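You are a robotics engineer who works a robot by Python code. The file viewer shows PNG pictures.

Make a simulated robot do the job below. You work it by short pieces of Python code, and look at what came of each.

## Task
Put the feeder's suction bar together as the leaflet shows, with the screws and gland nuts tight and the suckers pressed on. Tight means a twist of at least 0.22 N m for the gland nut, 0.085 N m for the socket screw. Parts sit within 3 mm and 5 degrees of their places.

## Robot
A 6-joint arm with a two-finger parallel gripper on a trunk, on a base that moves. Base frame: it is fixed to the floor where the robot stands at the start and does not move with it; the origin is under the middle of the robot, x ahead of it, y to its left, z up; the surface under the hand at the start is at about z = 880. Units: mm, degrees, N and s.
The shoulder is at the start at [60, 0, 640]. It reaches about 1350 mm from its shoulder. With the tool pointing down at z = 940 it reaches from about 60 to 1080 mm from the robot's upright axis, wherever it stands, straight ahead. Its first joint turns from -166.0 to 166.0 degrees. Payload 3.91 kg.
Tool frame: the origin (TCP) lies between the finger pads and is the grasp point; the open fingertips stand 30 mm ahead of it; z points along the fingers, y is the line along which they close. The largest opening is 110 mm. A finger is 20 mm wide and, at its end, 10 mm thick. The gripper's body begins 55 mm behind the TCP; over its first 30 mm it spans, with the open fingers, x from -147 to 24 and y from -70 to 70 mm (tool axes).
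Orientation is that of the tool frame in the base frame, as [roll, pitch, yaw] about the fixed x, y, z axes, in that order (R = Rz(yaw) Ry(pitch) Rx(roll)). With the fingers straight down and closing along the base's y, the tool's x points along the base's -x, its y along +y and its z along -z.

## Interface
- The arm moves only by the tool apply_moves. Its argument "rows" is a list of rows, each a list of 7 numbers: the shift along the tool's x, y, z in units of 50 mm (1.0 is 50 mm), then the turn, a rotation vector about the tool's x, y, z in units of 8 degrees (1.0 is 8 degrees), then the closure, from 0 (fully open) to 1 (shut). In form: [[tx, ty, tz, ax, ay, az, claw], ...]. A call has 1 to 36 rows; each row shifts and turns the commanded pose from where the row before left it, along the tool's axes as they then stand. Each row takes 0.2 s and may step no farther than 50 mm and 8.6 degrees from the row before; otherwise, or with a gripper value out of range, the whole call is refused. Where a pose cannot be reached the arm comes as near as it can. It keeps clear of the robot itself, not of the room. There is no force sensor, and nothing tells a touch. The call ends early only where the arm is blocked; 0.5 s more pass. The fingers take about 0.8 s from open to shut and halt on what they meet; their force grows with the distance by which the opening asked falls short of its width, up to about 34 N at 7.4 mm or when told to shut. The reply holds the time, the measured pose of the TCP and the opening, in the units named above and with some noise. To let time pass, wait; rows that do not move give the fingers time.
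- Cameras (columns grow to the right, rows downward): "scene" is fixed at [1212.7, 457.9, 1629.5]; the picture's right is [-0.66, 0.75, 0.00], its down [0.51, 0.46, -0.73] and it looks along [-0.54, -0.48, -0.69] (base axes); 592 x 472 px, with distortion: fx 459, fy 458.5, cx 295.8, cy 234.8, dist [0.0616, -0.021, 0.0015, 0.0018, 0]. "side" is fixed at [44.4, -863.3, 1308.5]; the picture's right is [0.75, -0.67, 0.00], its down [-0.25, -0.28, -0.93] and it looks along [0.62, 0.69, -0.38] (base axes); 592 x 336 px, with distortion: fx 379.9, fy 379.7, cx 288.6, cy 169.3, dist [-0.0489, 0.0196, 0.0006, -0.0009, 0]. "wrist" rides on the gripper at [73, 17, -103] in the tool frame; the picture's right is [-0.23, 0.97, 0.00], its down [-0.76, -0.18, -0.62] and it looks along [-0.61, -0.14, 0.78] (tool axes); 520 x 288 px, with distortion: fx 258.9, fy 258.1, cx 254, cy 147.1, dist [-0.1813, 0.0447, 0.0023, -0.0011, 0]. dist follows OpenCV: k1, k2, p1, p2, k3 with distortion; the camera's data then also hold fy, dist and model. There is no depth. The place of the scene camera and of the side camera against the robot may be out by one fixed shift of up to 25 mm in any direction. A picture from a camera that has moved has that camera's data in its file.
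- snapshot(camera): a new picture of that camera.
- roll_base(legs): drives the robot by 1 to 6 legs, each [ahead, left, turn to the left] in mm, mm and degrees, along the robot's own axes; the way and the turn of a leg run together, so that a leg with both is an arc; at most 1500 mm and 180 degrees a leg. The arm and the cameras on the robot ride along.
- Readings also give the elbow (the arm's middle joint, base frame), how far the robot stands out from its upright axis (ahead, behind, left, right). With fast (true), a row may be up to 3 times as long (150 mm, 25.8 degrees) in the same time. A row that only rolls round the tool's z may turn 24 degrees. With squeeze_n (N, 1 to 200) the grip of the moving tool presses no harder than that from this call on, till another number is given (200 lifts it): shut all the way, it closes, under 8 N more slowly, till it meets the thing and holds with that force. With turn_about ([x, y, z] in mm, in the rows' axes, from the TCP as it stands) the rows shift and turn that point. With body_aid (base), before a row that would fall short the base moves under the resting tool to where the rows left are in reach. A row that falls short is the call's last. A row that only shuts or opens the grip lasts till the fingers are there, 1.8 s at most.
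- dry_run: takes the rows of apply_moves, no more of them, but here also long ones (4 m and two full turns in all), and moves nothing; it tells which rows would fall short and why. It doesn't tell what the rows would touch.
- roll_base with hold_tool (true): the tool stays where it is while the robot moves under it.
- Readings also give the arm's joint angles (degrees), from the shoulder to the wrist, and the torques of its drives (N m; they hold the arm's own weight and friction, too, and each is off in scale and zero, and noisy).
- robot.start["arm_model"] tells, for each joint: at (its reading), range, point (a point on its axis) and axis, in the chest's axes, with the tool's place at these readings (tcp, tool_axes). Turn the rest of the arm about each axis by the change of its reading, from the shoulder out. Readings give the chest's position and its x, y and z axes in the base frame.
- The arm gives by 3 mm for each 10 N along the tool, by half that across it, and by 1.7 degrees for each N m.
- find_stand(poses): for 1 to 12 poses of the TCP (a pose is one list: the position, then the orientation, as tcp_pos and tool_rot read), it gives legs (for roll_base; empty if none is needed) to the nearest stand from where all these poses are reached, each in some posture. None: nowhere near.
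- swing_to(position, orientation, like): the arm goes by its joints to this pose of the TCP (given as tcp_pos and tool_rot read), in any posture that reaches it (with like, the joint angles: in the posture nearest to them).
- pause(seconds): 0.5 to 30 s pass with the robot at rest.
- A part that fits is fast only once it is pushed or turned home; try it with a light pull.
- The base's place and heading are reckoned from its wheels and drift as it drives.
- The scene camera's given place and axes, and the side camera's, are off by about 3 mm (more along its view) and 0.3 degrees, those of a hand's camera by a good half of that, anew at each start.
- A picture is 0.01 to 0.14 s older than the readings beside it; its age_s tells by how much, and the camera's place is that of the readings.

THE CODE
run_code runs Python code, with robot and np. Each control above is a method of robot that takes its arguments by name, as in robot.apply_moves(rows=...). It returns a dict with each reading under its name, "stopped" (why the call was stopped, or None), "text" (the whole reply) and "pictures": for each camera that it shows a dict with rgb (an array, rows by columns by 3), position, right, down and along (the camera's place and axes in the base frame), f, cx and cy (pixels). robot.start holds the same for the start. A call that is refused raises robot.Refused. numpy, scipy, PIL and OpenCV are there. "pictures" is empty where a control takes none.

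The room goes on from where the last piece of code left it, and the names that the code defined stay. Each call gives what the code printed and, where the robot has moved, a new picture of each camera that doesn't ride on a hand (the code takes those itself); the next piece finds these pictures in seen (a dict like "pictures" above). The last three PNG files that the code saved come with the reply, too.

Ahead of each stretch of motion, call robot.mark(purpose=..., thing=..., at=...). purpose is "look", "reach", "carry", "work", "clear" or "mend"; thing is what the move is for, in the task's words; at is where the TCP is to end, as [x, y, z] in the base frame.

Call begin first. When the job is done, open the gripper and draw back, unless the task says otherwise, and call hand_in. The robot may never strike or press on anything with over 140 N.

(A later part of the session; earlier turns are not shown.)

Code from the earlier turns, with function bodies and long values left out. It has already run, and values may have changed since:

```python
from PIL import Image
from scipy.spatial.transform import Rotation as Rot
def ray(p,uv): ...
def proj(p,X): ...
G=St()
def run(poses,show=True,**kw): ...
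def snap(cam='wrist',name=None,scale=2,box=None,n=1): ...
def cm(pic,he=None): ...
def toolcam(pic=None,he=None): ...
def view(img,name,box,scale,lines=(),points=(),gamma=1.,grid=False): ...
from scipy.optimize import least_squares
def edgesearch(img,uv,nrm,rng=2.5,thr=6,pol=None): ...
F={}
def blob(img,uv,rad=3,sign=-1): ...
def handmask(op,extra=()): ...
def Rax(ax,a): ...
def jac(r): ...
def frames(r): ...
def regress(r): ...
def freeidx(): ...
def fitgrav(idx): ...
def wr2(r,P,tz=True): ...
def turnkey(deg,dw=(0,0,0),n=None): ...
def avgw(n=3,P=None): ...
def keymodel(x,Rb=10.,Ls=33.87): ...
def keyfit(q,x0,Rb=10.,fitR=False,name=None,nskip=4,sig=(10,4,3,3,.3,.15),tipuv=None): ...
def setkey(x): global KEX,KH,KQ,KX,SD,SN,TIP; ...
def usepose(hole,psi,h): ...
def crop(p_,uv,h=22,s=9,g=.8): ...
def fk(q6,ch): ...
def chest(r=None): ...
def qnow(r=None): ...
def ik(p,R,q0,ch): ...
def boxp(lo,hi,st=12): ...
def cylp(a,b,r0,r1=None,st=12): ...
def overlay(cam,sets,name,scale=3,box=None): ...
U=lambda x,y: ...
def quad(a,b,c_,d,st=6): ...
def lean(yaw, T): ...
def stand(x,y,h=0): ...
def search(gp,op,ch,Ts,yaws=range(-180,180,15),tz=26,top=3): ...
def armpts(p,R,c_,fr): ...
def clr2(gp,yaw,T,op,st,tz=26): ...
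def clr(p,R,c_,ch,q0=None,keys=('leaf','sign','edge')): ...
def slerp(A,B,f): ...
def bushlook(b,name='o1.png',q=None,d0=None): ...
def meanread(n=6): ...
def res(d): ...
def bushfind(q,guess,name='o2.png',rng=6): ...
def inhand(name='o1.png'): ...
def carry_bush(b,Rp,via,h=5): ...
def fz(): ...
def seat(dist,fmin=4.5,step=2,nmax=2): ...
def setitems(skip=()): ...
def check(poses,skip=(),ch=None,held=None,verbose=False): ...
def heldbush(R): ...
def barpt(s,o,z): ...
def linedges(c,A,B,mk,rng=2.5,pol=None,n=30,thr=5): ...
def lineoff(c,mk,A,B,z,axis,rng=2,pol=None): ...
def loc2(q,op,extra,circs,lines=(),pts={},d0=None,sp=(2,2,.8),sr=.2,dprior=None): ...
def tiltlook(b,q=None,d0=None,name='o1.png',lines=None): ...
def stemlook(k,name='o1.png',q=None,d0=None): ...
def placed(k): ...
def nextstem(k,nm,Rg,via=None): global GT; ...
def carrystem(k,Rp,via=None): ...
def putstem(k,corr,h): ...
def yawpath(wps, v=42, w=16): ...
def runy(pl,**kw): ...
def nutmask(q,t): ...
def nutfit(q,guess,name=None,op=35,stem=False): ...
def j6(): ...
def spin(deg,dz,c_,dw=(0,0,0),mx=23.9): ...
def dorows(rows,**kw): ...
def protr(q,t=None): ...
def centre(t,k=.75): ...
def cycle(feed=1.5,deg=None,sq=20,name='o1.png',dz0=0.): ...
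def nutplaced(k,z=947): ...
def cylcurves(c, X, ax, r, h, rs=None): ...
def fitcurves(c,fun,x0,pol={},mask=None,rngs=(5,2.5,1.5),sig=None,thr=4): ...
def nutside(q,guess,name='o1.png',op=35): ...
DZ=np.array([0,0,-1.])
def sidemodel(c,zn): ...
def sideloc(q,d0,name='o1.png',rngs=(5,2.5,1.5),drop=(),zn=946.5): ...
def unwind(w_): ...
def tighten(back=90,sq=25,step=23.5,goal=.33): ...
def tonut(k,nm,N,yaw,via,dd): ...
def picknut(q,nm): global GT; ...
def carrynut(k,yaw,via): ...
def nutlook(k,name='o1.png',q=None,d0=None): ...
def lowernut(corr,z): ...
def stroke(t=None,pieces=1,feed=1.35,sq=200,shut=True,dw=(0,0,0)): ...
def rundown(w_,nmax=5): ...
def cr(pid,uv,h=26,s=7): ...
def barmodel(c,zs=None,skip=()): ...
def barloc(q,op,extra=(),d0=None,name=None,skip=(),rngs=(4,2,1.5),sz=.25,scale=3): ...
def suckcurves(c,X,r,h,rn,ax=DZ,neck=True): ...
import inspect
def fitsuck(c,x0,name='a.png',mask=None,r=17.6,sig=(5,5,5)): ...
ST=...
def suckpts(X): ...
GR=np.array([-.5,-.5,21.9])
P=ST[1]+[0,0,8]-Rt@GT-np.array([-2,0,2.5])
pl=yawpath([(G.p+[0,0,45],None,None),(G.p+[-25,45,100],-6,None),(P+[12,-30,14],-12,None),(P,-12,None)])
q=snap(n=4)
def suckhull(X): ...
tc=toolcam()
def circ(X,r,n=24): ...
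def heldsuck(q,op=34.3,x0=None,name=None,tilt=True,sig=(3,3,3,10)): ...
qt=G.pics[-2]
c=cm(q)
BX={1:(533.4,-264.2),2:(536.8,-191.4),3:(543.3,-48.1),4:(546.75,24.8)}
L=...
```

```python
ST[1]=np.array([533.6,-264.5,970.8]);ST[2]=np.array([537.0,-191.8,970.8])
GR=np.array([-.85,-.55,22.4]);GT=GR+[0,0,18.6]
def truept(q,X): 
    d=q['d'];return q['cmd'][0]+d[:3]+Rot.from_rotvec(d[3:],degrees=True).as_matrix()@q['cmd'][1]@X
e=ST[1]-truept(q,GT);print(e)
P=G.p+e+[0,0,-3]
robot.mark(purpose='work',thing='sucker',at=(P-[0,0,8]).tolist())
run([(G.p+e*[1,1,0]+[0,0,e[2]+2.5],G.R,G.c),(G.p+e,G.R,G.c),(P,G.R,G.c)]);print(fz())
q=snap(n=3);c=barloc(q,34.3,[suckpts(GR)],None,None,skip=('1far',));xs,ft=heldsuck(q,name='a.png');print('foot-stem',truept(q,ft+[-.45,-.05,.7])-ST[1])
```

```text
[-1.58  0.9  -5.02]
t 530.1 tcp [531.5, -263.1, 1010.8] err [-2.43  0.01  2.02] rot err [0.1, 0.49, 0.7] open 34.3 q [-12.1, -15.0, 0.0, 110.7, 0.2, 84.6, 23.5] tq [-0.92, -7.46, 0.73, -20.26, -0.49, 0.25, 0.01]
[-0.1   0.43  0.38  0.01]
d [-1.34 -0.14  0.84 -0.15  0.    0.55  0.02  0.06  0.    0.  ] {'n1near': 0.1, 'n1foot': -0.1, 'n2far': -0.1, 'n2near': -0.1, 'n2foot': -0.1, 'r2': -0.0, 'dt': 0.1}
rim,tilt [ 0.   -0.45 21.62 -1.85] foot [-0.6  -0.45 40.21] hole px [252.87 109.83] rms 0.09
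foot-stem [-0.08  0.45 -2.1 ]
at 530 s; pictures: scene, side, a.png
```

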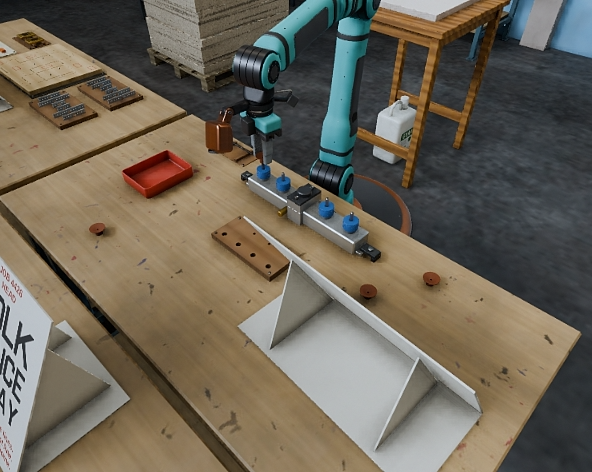

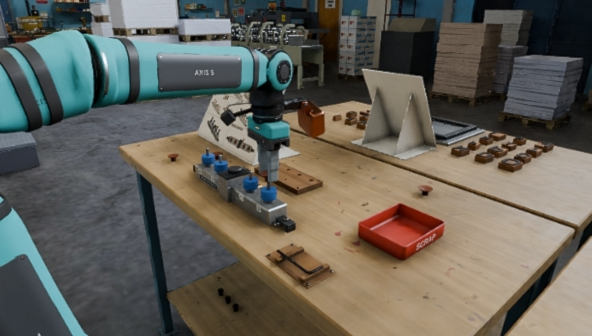

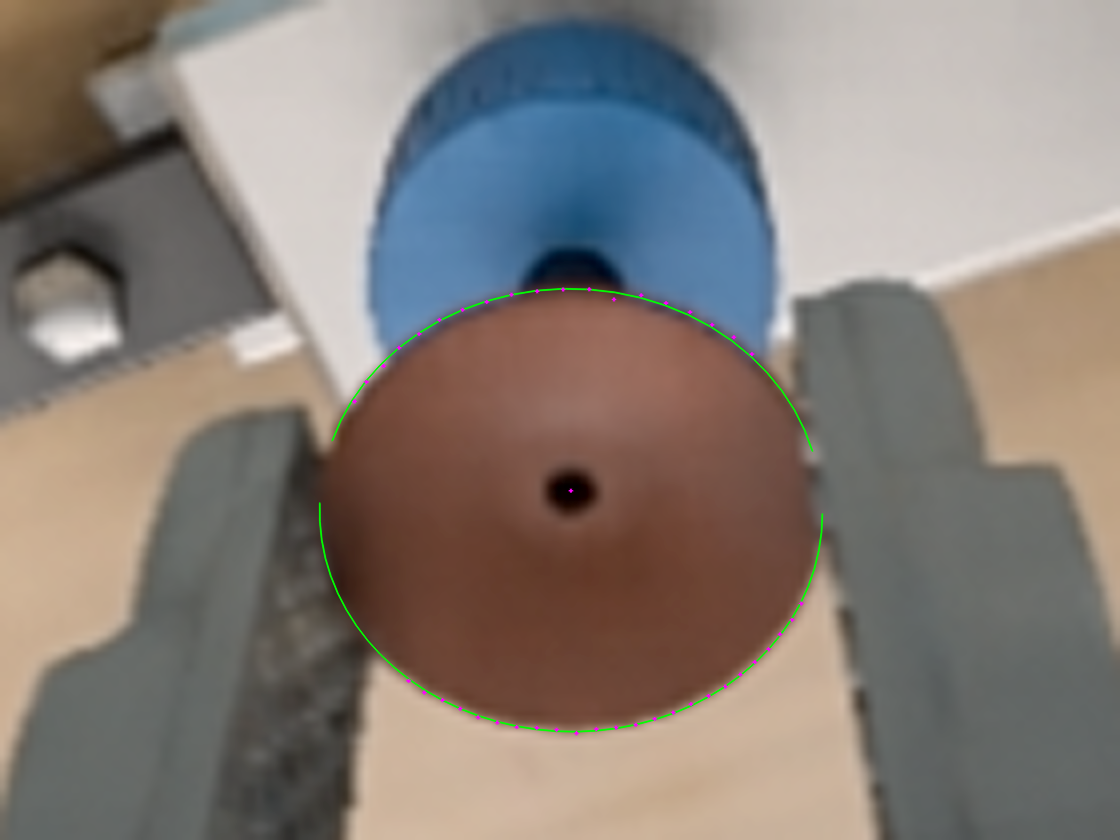

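```python
run([(G.p+[0,-.3,-2],G.R,1.0),(G.p+[0,-.3,-4],G.R,1.0)],squeeze_n=200);print(fz())
def state(name='a.png',k=1):
    global q
    q=snap(n=3);op=G.r['opening'] if 'opening' in G.r else 33
    c=barloc(q,34,[suckpts(GR)],None,None,skip=('%dfar'%k,));xs,ft=heldsuck(q,name=name);e=truept(q,ft+[-.45,-.05,.7])-ST[k];print('foot-stem',e);return e
state()
```

```text
t 530.8 tcp [531.0, -263.8, 1006.3] err [-2.93 -0.39  1.52] rot err [0.12, 0.59, 0.7] open 33.8 q [-12.1, -15.0, 0.0, 111.0, 0.2, 84.3, 23.5] tq [-0.98, -7.82, 0.76, -20.31, -0.39, 0.27, -0.03]
[ 0.1   0.06  0.13 -0.02]
d [-1.56 -0.02  1.78 -0.14  0.03  0.55  0.04  0.03  0.    0.  ] {'n1near': 0.1, 'n1foot': -0.1, 'n2far': -0.1, 'n2near': -0.1, 'n2foot': -0.1, 'r2': 0.0, 'dt': 0.3}
rim,tilt [-0.02 -0.45 21.7  -2.06] foot [-0.69 -0.45 40.29] hole px [252.84 109.81] rms 0.13
foot-stem [-0.24  0.26 -5.23]
at 531 s; pictures: scene, side, a.png
```

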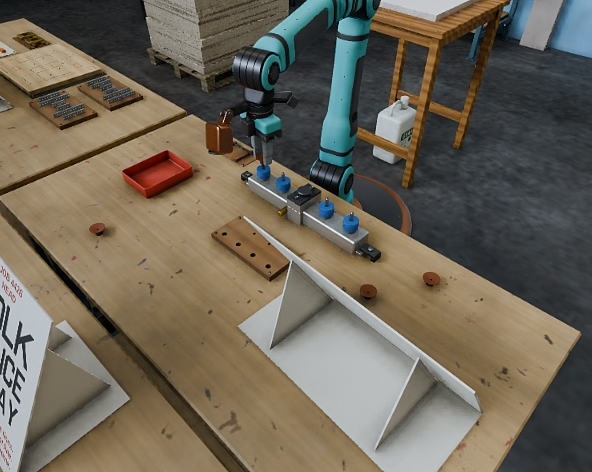

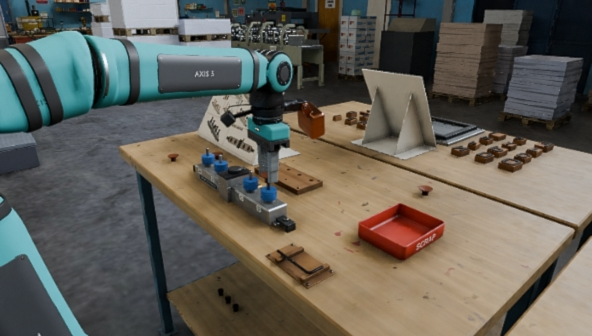

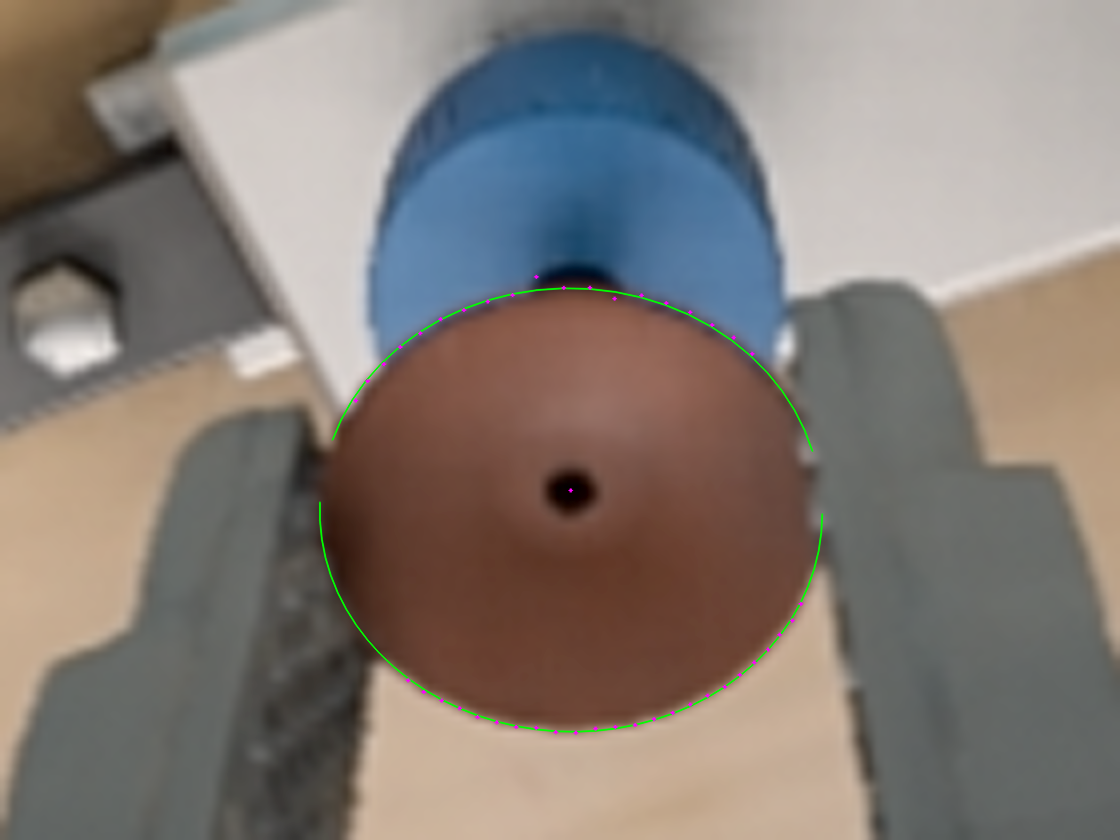

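```python
run([(G.p+[0,0,-2.5],G.R,1.0),(G.p+[0,0,-5],G.R,1.0)]);print(fz())
state()
```

```text
t 531.4 tcp [532.1, -265.2, 1003.1] err [-1.83 -1.79  3.32] rot err [0.12, 0.59, 0.8] open 33.8 q [-12.0, -14.9, 0.0, 111.4, 0.2, 83.9, 23.4] tq [-0.17, -6.95, 0.87, -19.16, -0.49, 0.23, -0.02]
[-0.18  0.52  2.28 -0.01]
d [-0.68 -0.06  2.51 -0.09  0.03  0.55  0.06  0.    0.    0.  ] {'n1near': 0.2, 'n1foot': -0.1, 'n2far': -0.0, 'n2near': -0.1, 'n2foot': -0.0, 'r2': 0.1, 'dt': 0.2}
rim,tilt [ 0.09 -0.43 21.51 -1.92] foot [-0.54 -0.43 40.1 ] hole px [252.88 109.8 ] rms 0.11
foot-stem [ 0.5   0.3  -9.32]
at 531 s; pictures: scene, side, a.png
```

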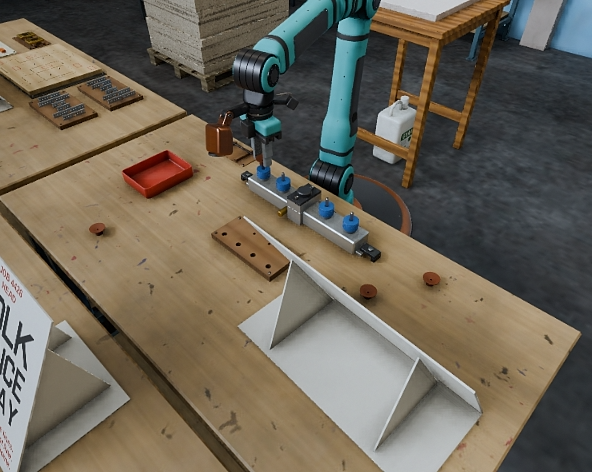

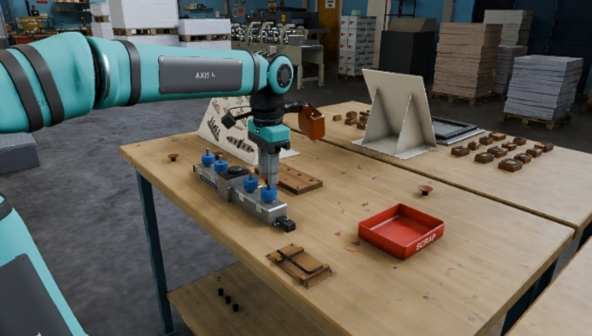

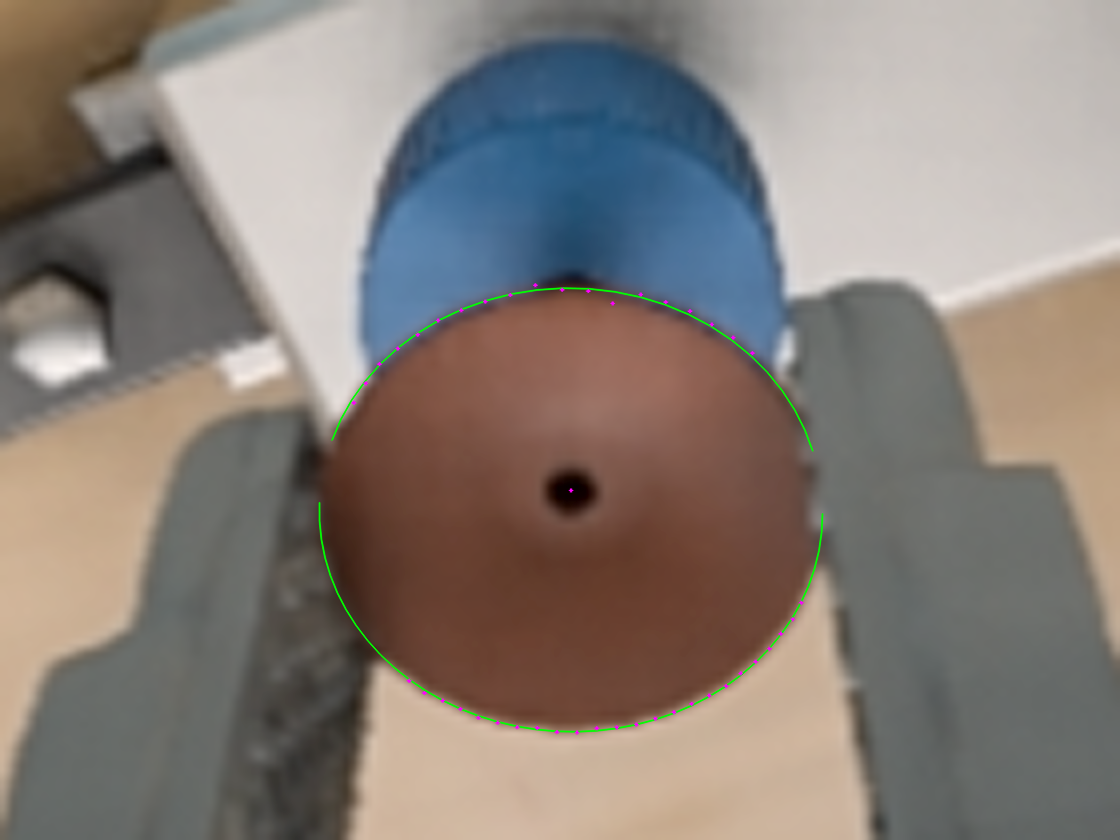

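```python
run([(G.p+[-.2,0,-2],G.R,1.0),(G.p+[-.4,0,-4],G.R,1.0)]);print(fz())
state()
```

```text
t 532.0 tcp [531.3, -263.2, 1002.1] err [-2.23  0.21  6.32] rot err [0.16, 0.27, 0.5] open 33.8 q [-12.1, -15.0, 0.0, 111.6, 0.2, 83.6, 23.4] tq [-0.11, -3.68, 0.51, -15.11, -0.44, 0.58, -0.06]
[ 1.09  0.64  9.24 -0.05]
d [-0.7  -0.02  5.53 -0.03 -0.07  0.52  0.06 -0.    0.    0.  ] {'n1near': 0.3, 'n1foot': -0.1, 'n2far': -0.1, 'n2near': -0.0, 'n2foot': -0.1, 'r2': 0.1, 'dt': 0.1}
rim,tilt [ 0.15 -0.43 21.19 -0.93] foot [-0.15 -0.43 39.79] hole px [252.9  109.83] rms 0.10
foot-stem [-0.23  0.45 -9.98]
at 532 s; pictures: scene, side, a.png
```

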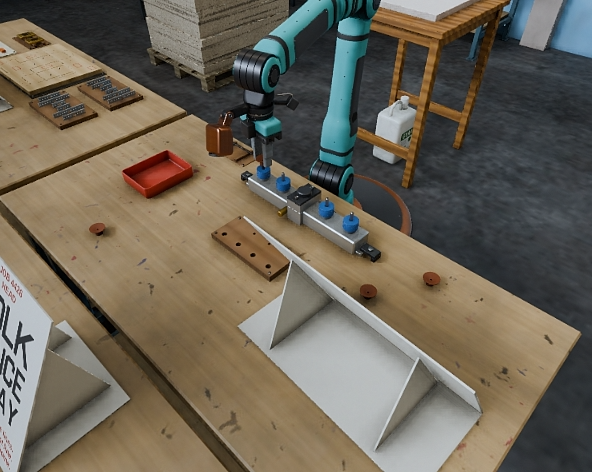

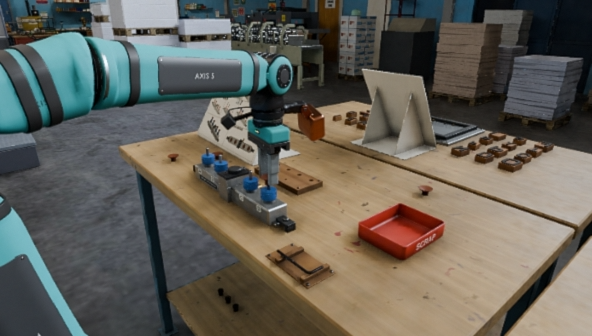

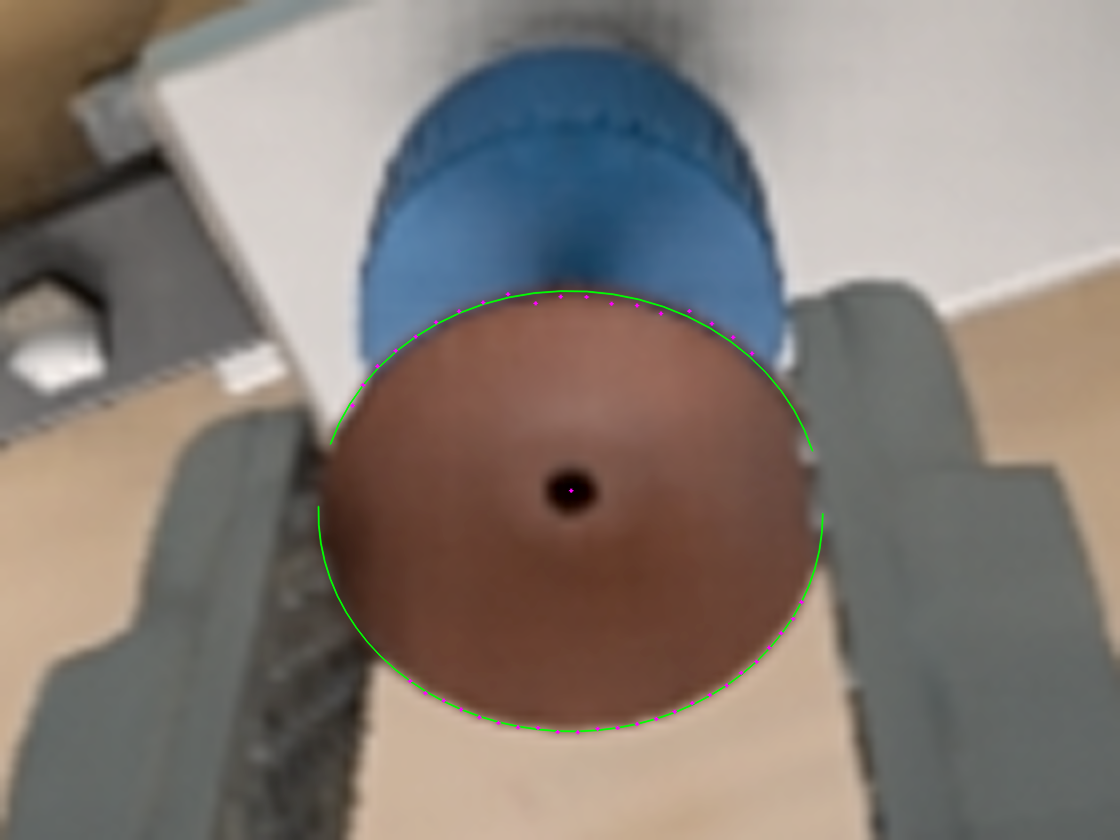

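```python
run([(G.p+[0,0,-2],G.R,1.0),(G.p+[0,0,-4],G.R,1.0)]);print(fz())
state()
```

```text
t 532.5 tcp [531.3, -263.4, 1002.0] err [-2.23  0.01 10.22] rot err [0.26, 0.25, 0.5] open 33.8 q [-12.0, -15.0, 0.0, 111.6, 0.3, 83.5, 23.3] tq [-0.14, 0.96, 0.97, -10.36, -0.76, 0.52, 0.0]
[ 0.43  1.72 18.27  0.  ]
d [-0.83 -0.12  9.4   0.04 -0.17  0.53  0.06  0.06  0.    0.  ] {'n1near': 0.2, 'n1foot': -0.1, 'n2far': -0.1, 'n2near': -0.0, 'n2foot': -0.1, 'r2': 0.1, 'dt': 0.1}
rim,tilt [ 0.17 -0.43 21.17 -1.03] foot [-0.16 -0.43 39.77] hole px [252.9  109.83] rms 0.16
foot-stem [ -0.28   0.42 -10.09]
at 533 s; pictures: scene, side, a.png
```

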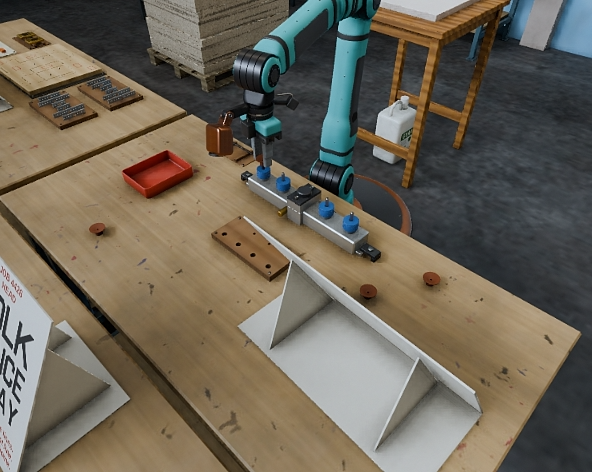

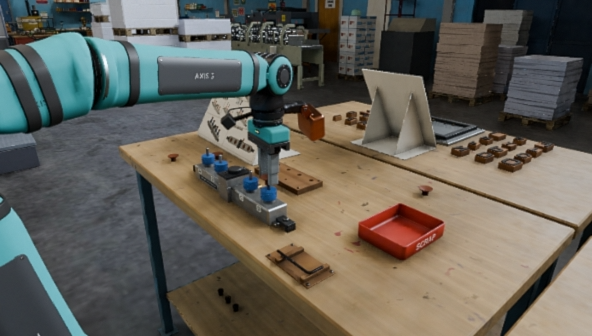

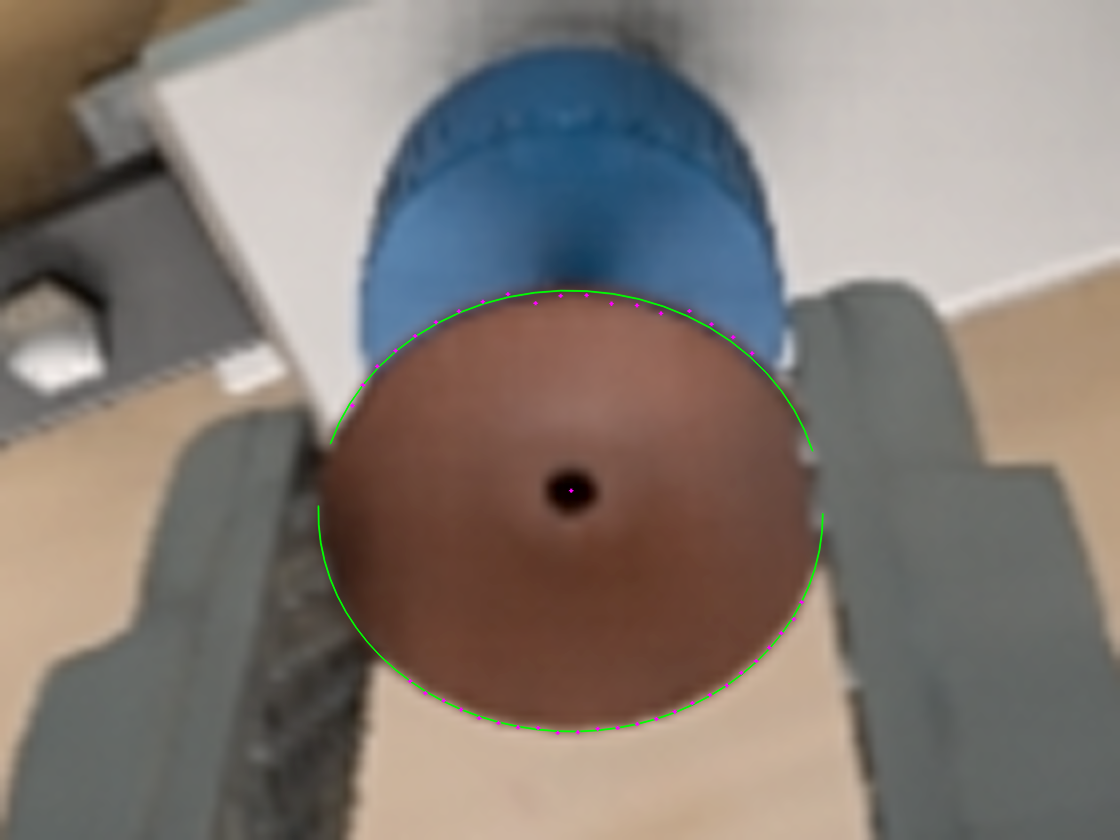

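```python
run([(G.p+[0,0,5],G.R,1.0),(G.p+[0,0,9.3],G.R,1.0)]);print(fz())
state()
```

```text
t 533.5 tcp [532.2, -264.9, 1003.5] err [-1.33 -1.49  2.42] rot err [0.08, 0.39, 0.6] open 33.8 q [-12.1, -15.0, 0.0, 111.4, 0.2, 83.9, 23.5] tq [-0.43, -8.26, 0.57, -21.42, -0.45, 0.54, -0.02]
[ 0.97  0.58 -1.92 -0.01]
d [-1.22  0.33  7.12 -0.18 -0.38  0.35  4.97  5.26  0.    0.  ] {'n1near': 0.0, 'n1foot': -0.1, 'n2far': -0.1, 'n2near': -0.1, 'n2foot': -0.0, 'r2': 0.4, 'dt': -0.1}
rim,tilt [ 0.06 -0.44 21.58 -2.01] foot [-0.59 -0.44 40.17] hole px [252.88 109.79] rms 0.12
foot-stem [-0.1   0.61 -3.46]
at 534 s; pictures: scene, side, a.png
```

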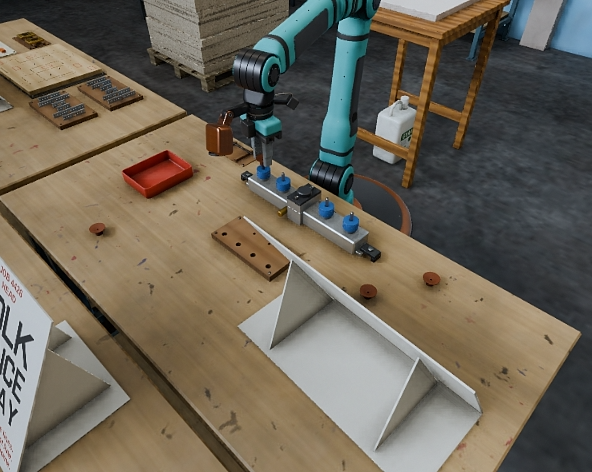

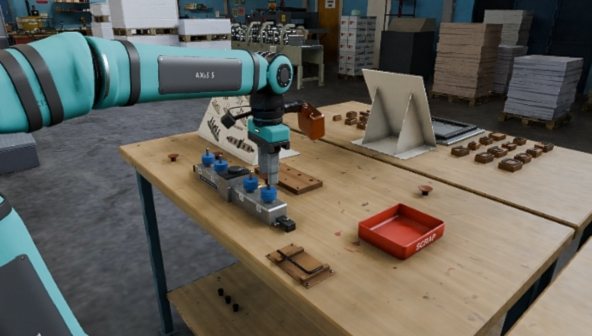

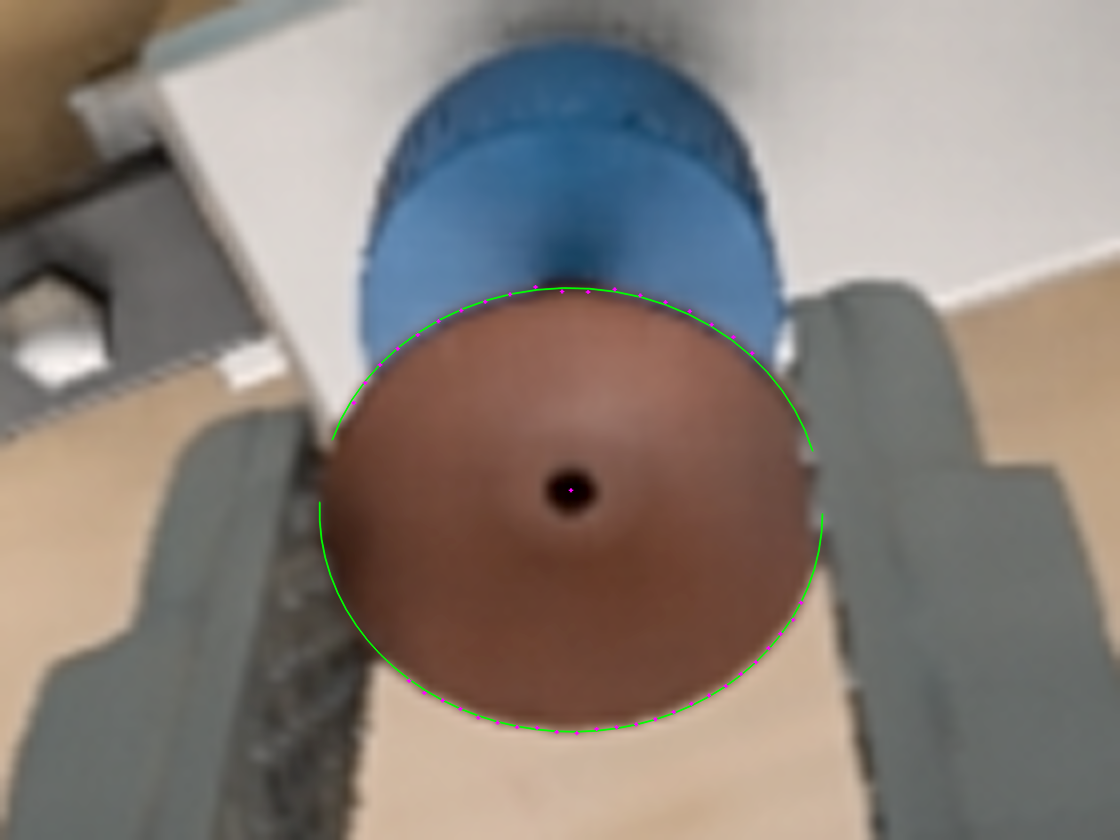

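```python
def state(name='a.png',k=1,new=True):
    global q
    if new: q=snap(n=3)
    rz=np.mean([r_['tcp_pos'] for r_ in q['read']],0)-q['cmd'][0]
    d0=G.lastd.copy();d0[2]=rz[2]-.7;d0[3:]=[-.13,0,.5]
    c=barloc(q,34,[suckpts(GR)],d0,None,skip=('%dfar'%k,),sz=.1);xs,ft=heldsuck(q,name=name);e=truept(q,ft+[-.45,-.05,.7])-ST[k];print('read err',rz,'foot-stem',e,'fixedgrip',truept(q,GT)-ST[k])
    print('F',np.mean([wr2(r_,G.p+G.R@GT) for r_ in q['read']],0));return e
G.lastd=np.r_[-.8,0,1.5,-.13,0,.5]
for qq in G.pics[-6:]:
    q=qq;state(None,1,False)
```

```text
Traceback (most recent call last):
  File "code224", line 10, in <module>
    q=qq;state(None,1,False)
         ~~~~~^^^^^^^^^^^^^^
  File "code224", line 4, in state
    rz=np.mean([r_['tcp_pos'] for r_ in q['read']],0)-q['cmd'][0]
                ~~^^^^^^^^^^^
KeyError: 'tcp_pos'
at 534 s; pictures: none, as the robot has not moved
```

```python
print(q['read'][0].keys(),G.r.keys());print(robot.snapshot(camera='wrist')['text'][:600])
def state(name='a.png',k=1,new=True,dz=None):
    global q
    if new: q=snap(n=3);q['r']=G.r
    d0=G.lastd.copy();d0[2]=(q['r']['tcp_pos'][2]-q['cmd'][0][2]-.7) if dz is None else dz;d0[3:]=[-.13,0,.5]
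    c=barloc(q,34,[suckpts(GR)],d0,None,skip=('%dfar'%k,),sz=.1);xs,ft=heldsuck(q,name=name);e=truept(q,ft+[-.45,-.05,.7])-ST[k];print('foot-stem',e,'fixedgrip',truept(q,GT)-ST[k]);return e
G.lastd=np.r_[-.8,0,1.5,-.13,0,.5]
for qq,dz in zip(G.pics[-6:],(1,1.8,2.5,5.5,9.4,1.7)):
    q=qq;state(None,1,False,dz)
```

```text
dict_keys(['stopped', 'taken']) dict_keys(['stopped', 'text', 't', 'tcp_pos', 'tool_rot', 'opening', 'joint angles', 'joint torques', 'elbow', "joints allow a turn about the tool's z of", 'robot x, y, heading', 'stands out', 'chest position', 'chest axes', 'pictures'])
taken
d [-1.35 -0.15  0.83 -0.15 -0.    0.57  0.    0.01  0.    0.  ] {'n1near': 0.1, 'n1foot': -0.1, 'n2far': -0.1, 'n2near': -0.1, 'n2foot': -0.1, 'r2': -0.1, 'dt': 0.1}
rim,tilt [ 0.   -0.45 21.62 -1.85] foot [-0.6  -0.45 40.21] hole px [252.87 109.83] rms 0.09
foot-stem [-0.08  0.44 -2.11] fixedgrip [-0.29  0.43 -2.19]
d [-1.56 -0.02  1.75 -0.13  0.04  0.56  0.01  0.01  0.    0.  ] {'n1near': 0.1, 'n1foot': -0.1, 'n2far': -0.1, 'n2near': -0.1, 'n2foot': -0.1, 'r2': 0.1, 'dt': 0.3}
rim,tilt [-0.02 -0.45 21.7  -2.06] foot [-0.69 -0.45 40.29] hole px [252.84 109.81] rms 0.13
foot-stem [-0.24  0.26 -5.26] fixedgrip [-0.53  0.27 -5.27]
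d [-0.69 -0.04  2.49 -0.1   0.03  0.53  0.01  0.    0.    0.  ] {'n1near': 0.1, 'n1foot': -0.1, 'n2far': -0.1, 'n2near': -0.1, 'n2foot': -0.0, 'r2': 0.1, 'dt': 0.2}
rim,tilt [ 0.09 -0.43 21.51 -1.92] foot [-0.54 -0.43 40.1 ] hole px [252.88 109.8 ] rms 0.11
foot-stem [ 0.49  0.31 -9.33] fixedgrip [ 0.35  0.27 -9.53]
d [-0.67 -0.04  5.49 -0.01 -0.05  0.53  0.01  0.    0.    0.  ] {'n1near': 0.2, 'n1foot': -0.1, 'n2far': -0.0, 'n2near': -0.1, 'n2foot': -0.1, 'r2': 0.1, 'dt': 0.2}
rim,tilt [ 0.15 -0.43 21.19 -0.93] foot [-0.15 -0.43 39.79] hole px [252.9  109.83] rms 0.10
foot-stem [ -0.21   0.45 -10.03] fixedgrip [  0.02   0.34 -10.54]
d [-0.82 -0.15  9.32  0.07 -0.16  0.53  0.01  0.01  0.    0.  ] {'n1near': 0.2, 'n1foot': -0.1, 'n2far': -0.1, 'n2near': -0.0, 'n2foot': -0.1, 'r2': 0.1, 'dt': 0.2}
rim,tilt [ 0.17 -0.43 21.17 -1.03] foot [-0.16 -0.43 39.77] hole px [252.9  109.83] rms 0.16
foot-stem [ -0.28   0.4  -10.17] fixedgrip [ -0.05   0.29 -10.7 ]
d [-0.87  0.27  1.99 -0.15 -0.11  0.47  0.01 -0.    0.    0.  ] {'n1near': 0.1, 'n1foot': -0.1, 'n2far': -0.0, 'n2near': -0.0, 'n2foot': -0.1, 'r2': 0.0, 'dt': 0.4}
rim,tilt [ 0.06 -0.44 21.58 -2.01] foot [-0.59 -0.44 40.17] hole px [252.88 109.79] rms 0.12
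foot-stem [ 0.07  0.57 -8.6 ] fixedgrip [-0.13  0.55 -8.73]
at 534 s; pictures: none, as the robot has not moved
```

```python
run([(G.p+[0,0,2],G.R,1.0)]);print(fz())
state()
```

```text
t 534.2 tcp [532.0, -264.5, 1004.8] err [-1.53 -1.09  1.72] rot err [0.18, 0.37, 0.6] open 33.8 q [-12.1, -15.0, 0.0, 111.2, 0.2, 84.0, 23.4] tq [-0.17, -6.96, 0.65, -20.84, -0.37, 0.5, -0.08]
[ 0.79  0.26 -0.45 -0.07]
d [-0.85  0.2   1.58 -0.09 -0.1   0.5   0.    0.    0.    0.  ] {'n1near': 0.1, 'n1foot': -0.0, 'n2far': -0.0, 'n2near': -0.0, 'n2foot': -0.0, 'r2': -0.0, 'dt': 0.2}
rim,tilt [ 0.06 -0.44 21.57 -2.01] foot [-0.59 -0.44 40.16] hole px [252.88 109.8 ] rms 0.09
foot-stem [ 0.07  0.55 -7.  ] fixedgrip [-0.13  0.53 -7.14]
at 534 s; pictures: scene, side, a.png
```

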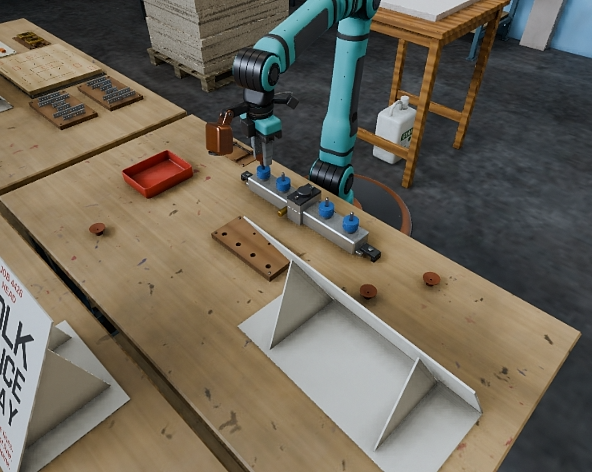

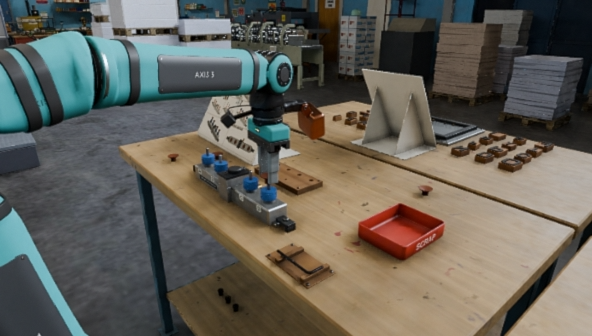

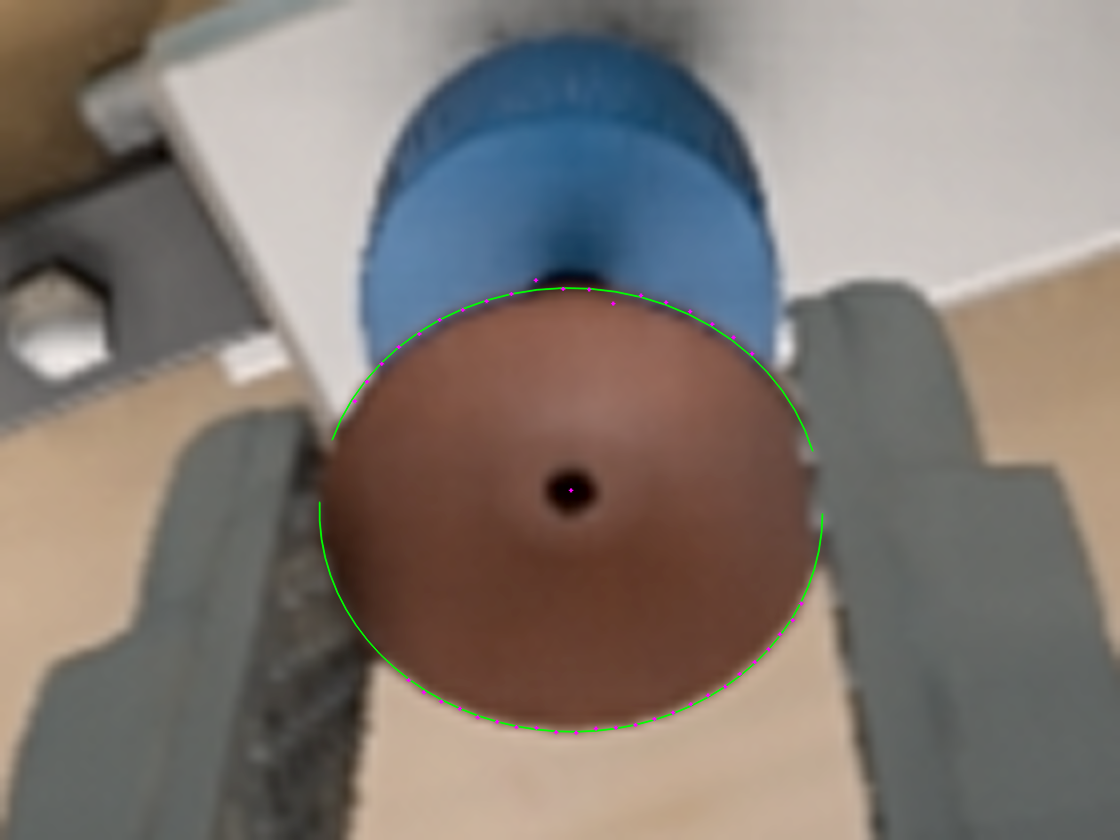

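```python
print(len(G.pics),len(G.log))
for i,p in enumerate(G.pics):
    if p['cam']=='wrist': print(i,np.round(p['cmd'][0]).astype(int).tolist(),np.round(p['cmd'][1][:,2],1).tolist(),int(round(np.degrees(np.arctan2(-p['cmd'][1][0,1],p['cmd'][1][1,1])))),round(p['cmd'][2],2),end=' | ')
```

```text
29] [0.0, 0.0, -1.0] -2 0.85 | 25 [678, -151, 929] [0.0, 0.0, -1.0] -2 1 | 26 [507, -118, 1003] [0.0, 0.0, -1.0] -2 1.0 | 29 [506, -117, 994] [0.0, 0.0, -1.0] -2 1.0 | 30 [506, -117, 989] [0.0, 0.0, -1.0] -2 1 | 31 [506, -117, 979] [0.0, 0.0, -1.0] -2 1 | 32 [506, -117, 979] [0.0, 0.0, -1.0] -2 0.86 | 33 [506, -121, 980] [0.0, 0.0, -1.0] 32 0.87 | 34 [506, -121, 979] [0.0, 0.0, -1.0] 32 1.0 | 35 [507, -113, 979] [0.0, 0.0, -1.0] -36 1.0 | 36 [507, -113, 979] [0.0, 0.0, -1.0] -36 0.87 | 37 [506, -121, 979] [0.0, 0.0, -1.0] 32 0.87 | 38 [506, -121, 978] [0.0, 0.0, -1.0] 32 0.87 | 39 [545, -116, 1018] [0.0, 0.0, -1.0] -2 0.82 | 40 [692, -101, 945] [0.0, 0.0, -1.0] -2 0.85 | 41 [693, -102, 930] [0.0, 0.0, -1.0] -2 0.85 | 42 [693, -100, 930] [0.0, 0.0, -1.0] -2 1 | 43 [573, -121, 996] [0.0, 0.0, -1.0] -2 1.0 | 44 [571, -122, 996] [0.0, 0.0, -1.0] -2 1 | 45 [572, -122, 990] [0.0, 0.0, -1.0] -2 1 | 46 [573, -121, 989] [0.0, 0.0, -1.0] -2 1 | 47 [573, -120, 988] [0.0, 0.0, -1.0] -2 1 | 48 [573, -120, 980] [0.0, 0.0, -1.0] -2 1 | 49 [573, -120, 980] [0.0, 0.0, -1.0] -2 0.87 | 50 [572, -116, 980] [0.0, 0.0, -1.0] 32 0.87 | 51 [572, -116, 978] [0.0, 0.0, -1.0] 32 0.87 | 52 [572, -116, 978] [0.0, 0.0, -1.0] 32 0.87 | 53 [572, -124, 978] [0.0, 0.0, -1.0] -37 1.0 | 54 [572, -124, 978] [0.0, 0.0, -1.0] -38 1.0 | 55 [572, -124, 978] [0.0, 0.0, -1.0] -38 1.0 | 56 [572, -124, 978] [0.0, 0.0, -1.0] -38 1.0 | 57 [572, -124, 978] [0.0, 0.0, -1.0] -38 1.0 | 58 [572, -124, 978] [0.0, 0.0, -1.0] -38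 1.0 | 59 [572, -116, 978] [0.0, 0.0, -1.0] 31 0.87 | 60 [572, -116, 978] [0.0, 0.0, -1.0] 31 0.87 | 61 [572, -116, 978] [0.0, 0.0, -1.0] 31 1.0 | 62 [572, -116, 982] [0.0, 0.0, -1.0] 31 1.0 | 63 [572, -116, 986] [0.0, 0.0, -1.0] 31 1.0 | 64 [506, -121, 988] [0.0, 0.0, -1.0] 31 0.85 | 65 [507, -120, 978] [0.0, 0.0, -1.0] 31 0.87 | 66 [507, -120, 978] [0.0, 0.0, -1.0] 31 0.87 | 67 [507, -120, 978] [0.0, 0.0, -1.0] 31 0.87 | 70 [535, -135, 1003] [0.0, 0.0, -1.0] 38 0.64 | 71 [410, -446, 953] [0.5, -0.0, -0.9] 87 0.85 | 72 [430, -447, 917] [0.5, -0.0, -0.9] 87 0.89 | 73 [430, -447, 917] [0.5, -0.0, -0.9] 87 1 | 74 [430, -447, 952] [0.5, -0.0, -0.9] 87 1.0 | 75 [541, -158, 1006] [0.3, 0.8, -0.5] -23 1.0 | 76 [541, -155, 1002] [0.3, 0.8, -0.5] -23 1.0 | 77 [542, -155, 1001] [0.3, 0.8, -0.5] -23 1 | 78 [542, -155, 999] [0.3, 0.8, -0.5] -23 1 | 79 [541, -155, 997] [0.3, 0.8, -0.5] -23 1 | 80 [534, -160, 997] [0.5, 0.7, -0.5] -33 1 | 81 [535, -160, 996] [0.5, 0.7, -0.5] -33 1 | 82 [530, -162, 996] [0.5, 0.7, -0.5] -39 1 | 83 [532, -161, 1005] [0.5, 0.7, -0.5] -37 1 | 84 [602, -150, 1006] [0.2, 0.8, -0.6] -9 1.0 | 85 [603, -150, 1003] [0.2, 0.8, -0.6] -9 1 | 86 [602, -150, 1000] [0.2, 0.8, -0.6] -9 1 | 87 [602, -150, 999] [0.2, 0.8, -0.6] -9 1 | 88 [603, -148, 1001] [0.2, 0.8, -0.6] -9 1 | 89 [603, -148, 999] [0.2, 0.8, -0.6] -9 1 | 90 [599, -152, 999] [0.3, 0.8, -0.6] -17 1 | 91 [594, -156, 998] [0.4, 0.7, -0.6] -25 1 | 92 [594, -156, 997] [0.4, 0.7, -0.6] -25 1 | 93 [594, -156, 997] [0.4, 0.7, -0.6] -25 1 | 94 [588, -159, 997] [0.5, 0.7, -0.6] -33 1 | 95 [590, -158, 1001] [0.5, 0.7, -0.6] -30 1.0 | 96 [429, -449, 922] [0.5, 0.1, -0.9] 87 1.0 | 97 [429, -449, 918] [0.5, 0.1, -0.9] 87 1.0 | 98 [429, -449, 918] [0.5, 0.1, -0.9] 87 0.9 | 101 [786, -315, 946] [0.0, 0.0, -1.0] 15 0.65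 | 102 [787, -313, 929] [0.0, 0.0, -1.0] 15 1 | 103 [548, 27, 992] [0.0, 0.0, -1.0] 5 1.0 | 104 [550, 27, 989] [0.0, 0.0, -1.0] 5 1.0 | 105 [549, 27, 985] [0.0, 0.0, -1.0] 5 1.0 | 106 [550, 27, 973] [0.0, 0.0, -1.0] 5 1.0 | 107 [550, 27, 967] [0.0, 0.0, -1.0] 5 1.0 | 108 [550, 27, 1015] [0.0, 0.0, -1.0] 5 0.65 | 109 [590, -329, 1015] [0.0, 0.0, -1.0] 5 0.65 | 110 [936, -290, 947] [0.0, 0.0, -1.0] -20 0.65 | 111 [937, -293, 927] [0.0, 0.0, -1.0] -20 1 | 112 [543, -48, 990] [0.0, 0.0, -1.0] -12 1.0 | 113 [545, -47, 987] [0.0, 0.0, -1.0] -12 1.0 | 114 [545, -46, 982] [0.0, 0.0, -1.0] -12 1.0 | 115 [545, -46, 961] [0.0, 0.0, -1.0] -12 1.0 | 116 [806, -54, 944] [-0.1, 0.5, -0.9] -78 0.67 | 117 [808, -55, 925] [-0.1, 0.5, -0.9] -78 1 | 118 [548, -198, 988] [-0.4, 0.3, -0.9] -40 1.0 | 119 [547, -199, 987] [-0.4, 0.3, -0.9] -40 1.0 | 120 [547, -199, 982] [-0.4, 0.3, -0.9] -40 1.0 | 121 [547, -199, 963] [-0.4, 0.3, -0.9] -40 1.0 | 122 [547, -199, 963] [-0.4, 0.3, -0.9] -40 0.69 | 123 [997, 62, 944] [0.1, 0.5, -0.9] -102 0.67 | 124 [999, 59, 925] [0.1, 0.5, -0.9] -102 1 | 125 [542, -271, 989] [-0.3, 0.3, -0.9] -45 1.0 | 126 [543, -271, 985] [-0.3, 0.3, -0.9] -45 1.0 | 127 [542, -271, 979] [-0.3, 0.3, -0.9] -45 1.0 | 128 [542, -271, 965] [-0.3, 0.3, -0.9] -45 1.0 | 129 [542, -271, 965] [-0.3, 0.3, -0.9] -45 0.69 | 130 [731, -204, 978] [0.0, 0.0, -1.0] -12 0.8 | 131 [734, -204, 951] [0.0, 0.0, -1.0] -12 1 | 132 [535, -264, 1021] [0.0, 0.0, -1.0] -12 1.0 | 134 [535, -265, 1012] [0.0, 0.0, -1.0] -12 1.0 | 135 [535, -264, 1005] [0.0, 0.0, -1.0] -12 1.0 | 136 [535, -264, 982] [0.0, 0.0, -1.0] -12 1.0 | 137 [737, -154, 951] [0.0, 0.0, -1.0] -12 1 | 138 [541, -192, 1015] [0.0, 0.0, -1.0] -12 1.0 | 139 [542, -191, 1007] [0.0, 0.0, -1.0] -12 1.0 | 140 [542, -191, 984] [0.0, 0.0, -1.0] -12 1.0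 | 141 [739, -105, 951] [0.0, 0.0, -1.0] -15 1 | 142 [544, -48, 1015] [0.0, 0.0, -1.0] -12 1.0 | 143 [546, -46, 1012] [0.0, 0.0, -1.0] -12 1.0 | 144 [546, -46, 1006] [0.0, 0.0, -1.0] -12 1.0 | 145 [546, -46, 981] [0.0, 0.0, -1.0] -12 1.0 | 146 [743, -56, 952] [0.0, 0.0, -1.0] -77 1 | 147 [552, 25, 1015] [0.0, 0.0, -1.0] -30 1.0 | 148 [551, 24, 1007] [0.0, 0.0, -1.0] -30 1.0 | 149 [551, 24, 983] [0.0, 0.0, -1.0] -30 1.0 | 150 [664, 323, 940] [0.0, 0.0, -1.0] 135 0.56 | 151 [666, 322, 912] [0.0, 0.0, -1.0] 135 1 | 152 [551, 24, 997] [0.0, 0.0, -1.0] -160 1.0 | 153 [550, 27, 994] [0.0, 0.0, -1.0] -160 1.0 | 154 [550, 27, 976] [0.0, 0.0, -1.0] -160 1.0 | 155 [550, 27, 968] [0.0, 0.0, -1.0] -160 1.0 | 156 [550, 27, 967] [0.0, 0.0, -1.0] -124 1.0 | 157 [551, 27, 966] [0.0, 0.0, -1.0] -154 0.6 | 158 [549, 26, 964] [0.0, 0.0, -1.0] -124 1.0 | 159 [550, 25, 964] [0.0, 0.0, -1.0] -154 0.6 | 160 [550, 25, 962] [0.0, 0.0, -1.0] -124 1.0 | 161 [550, 25, 962] [0.0, 0.0, -1.0] -155 0.6 | 162 [549, 25, 961] [0.0, 0.0, -1.0] -125 1.0 | 163 [992, 114, 932] [0.1, 0.7, -0.7] 84 0.56 | 164 [996, 140, 912] [0.1, 0.7, -0.7] 84 1 | 165 [529, -52, 995] [0.7, 0.2, -0.7] 15 1.0 | 166 [531, -51, 991] [0.7, 0.2, -0.7] 15 1.0 | 167 [531, -51, 986] [0.7, 0.2, -0.7] 15 1.0 | 168 [531, -51, 963] [0.7, 0.2, -0.7] 15 1.0 | 169 [546, -47, 966] [0.0, 0.0, -1.0] -166 0.6 | 170 [545, -48, 964] [0.0, 0.0, -1.0] -158 0.6 | 171 [546, -47, 963] [0.0, 0.0, -1.0] -158 0.6 | 172 [546, -47, 962] [0.0, 0.0, -1.0] -158 0.6 | 173 [545, -48, 960] [0.0, 0.0, -1.0] -132 1.0 | 174 [568, -489, 940] [0.0, 0.0, -1.0] 20 0.56 | 175 [568, -488, 916] [0.0, 0.0, -1.0] 20 1 | 176 [538, -190, 996] [0.0, 0.0, -1.0] -174 1.0 | 177 [537, -191, 966] [0.0, 0.0, -1.0] -174 1.0 | 178 [537, -191, 965] [0.0, 0.0, -1.0] -173 0.6 | 179 [538, -190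, 963] [0.0, 0.0, -1.0] -172 0.6 | 180 [537, -190, 962] [0.0, 0.0, -1.0] -173 0.6 | 181 [537, -190, 962] [0.0, 0.0, -1.0] 54 1.0 | 182 [486, -588, 942] [0.0, 0.0, -1.0] 115 0.56 | 183 [483, -585, 915] [0.0, 0.0, -1.0] 115 1 | 184 [534, -264, 995] [0.0, 0.0, -1.0] 178 1.0 | 185 [533, -264, 966] [0.0, 0.0, -1.0] 178 1.0 | 186 [534, -263, 966] [0.0, 0.0, -1.0] 179 0.6 | 187 [534, -263, 964] [0.0, 0.0, -1.0] 179 0.6 | 188 [533, -263, 963] [0.0, 0.0, -1.0] 179 0.6 | 189 [534, -263, 962] [0.0, 0.0, -1.0] 34 1.0 | 190 [534, -263, 1014] [0.0, 0.0, -1.0] 4 0.6 | 193 [696, -630, 937] [0.0, 0.0, -1.0] -5 0.6 | 194 [696, -630, 937] [0.0, 0.0, -1.0] -5 0.6 | 195 [696, -628, 919] [0.0, 0.0, -1.0] -5 1.0 | 196 [536, -264, 1017] [0.0, 0.0, -1.0] -12 1.0 | 197 [534, -263, 1009] [0.0, 0.0, -1.0] -12 1.0 | 198 [534, -263, 1005] [0.0, 0.0, -1.0] -12 1.0 | 199 [534, -263, 1000] [0.0, 0.0, -1.0] -12 1.0 | 200 [534, -263, 996] [0.0, 0.0, -1.0] -12 1.0 | 201 [534, -263, 992] [0.0, 0.0, -1.0] -12 1.0 | 202 [534, -263, 1001] [0.0, 0.0, -1.0] -12 1.0 | 203 [534, -263, 1003] [0.0, 0.0, -1.0] -12 1.0 |
at 534 s; pictures: none, as the robot has not moved
```

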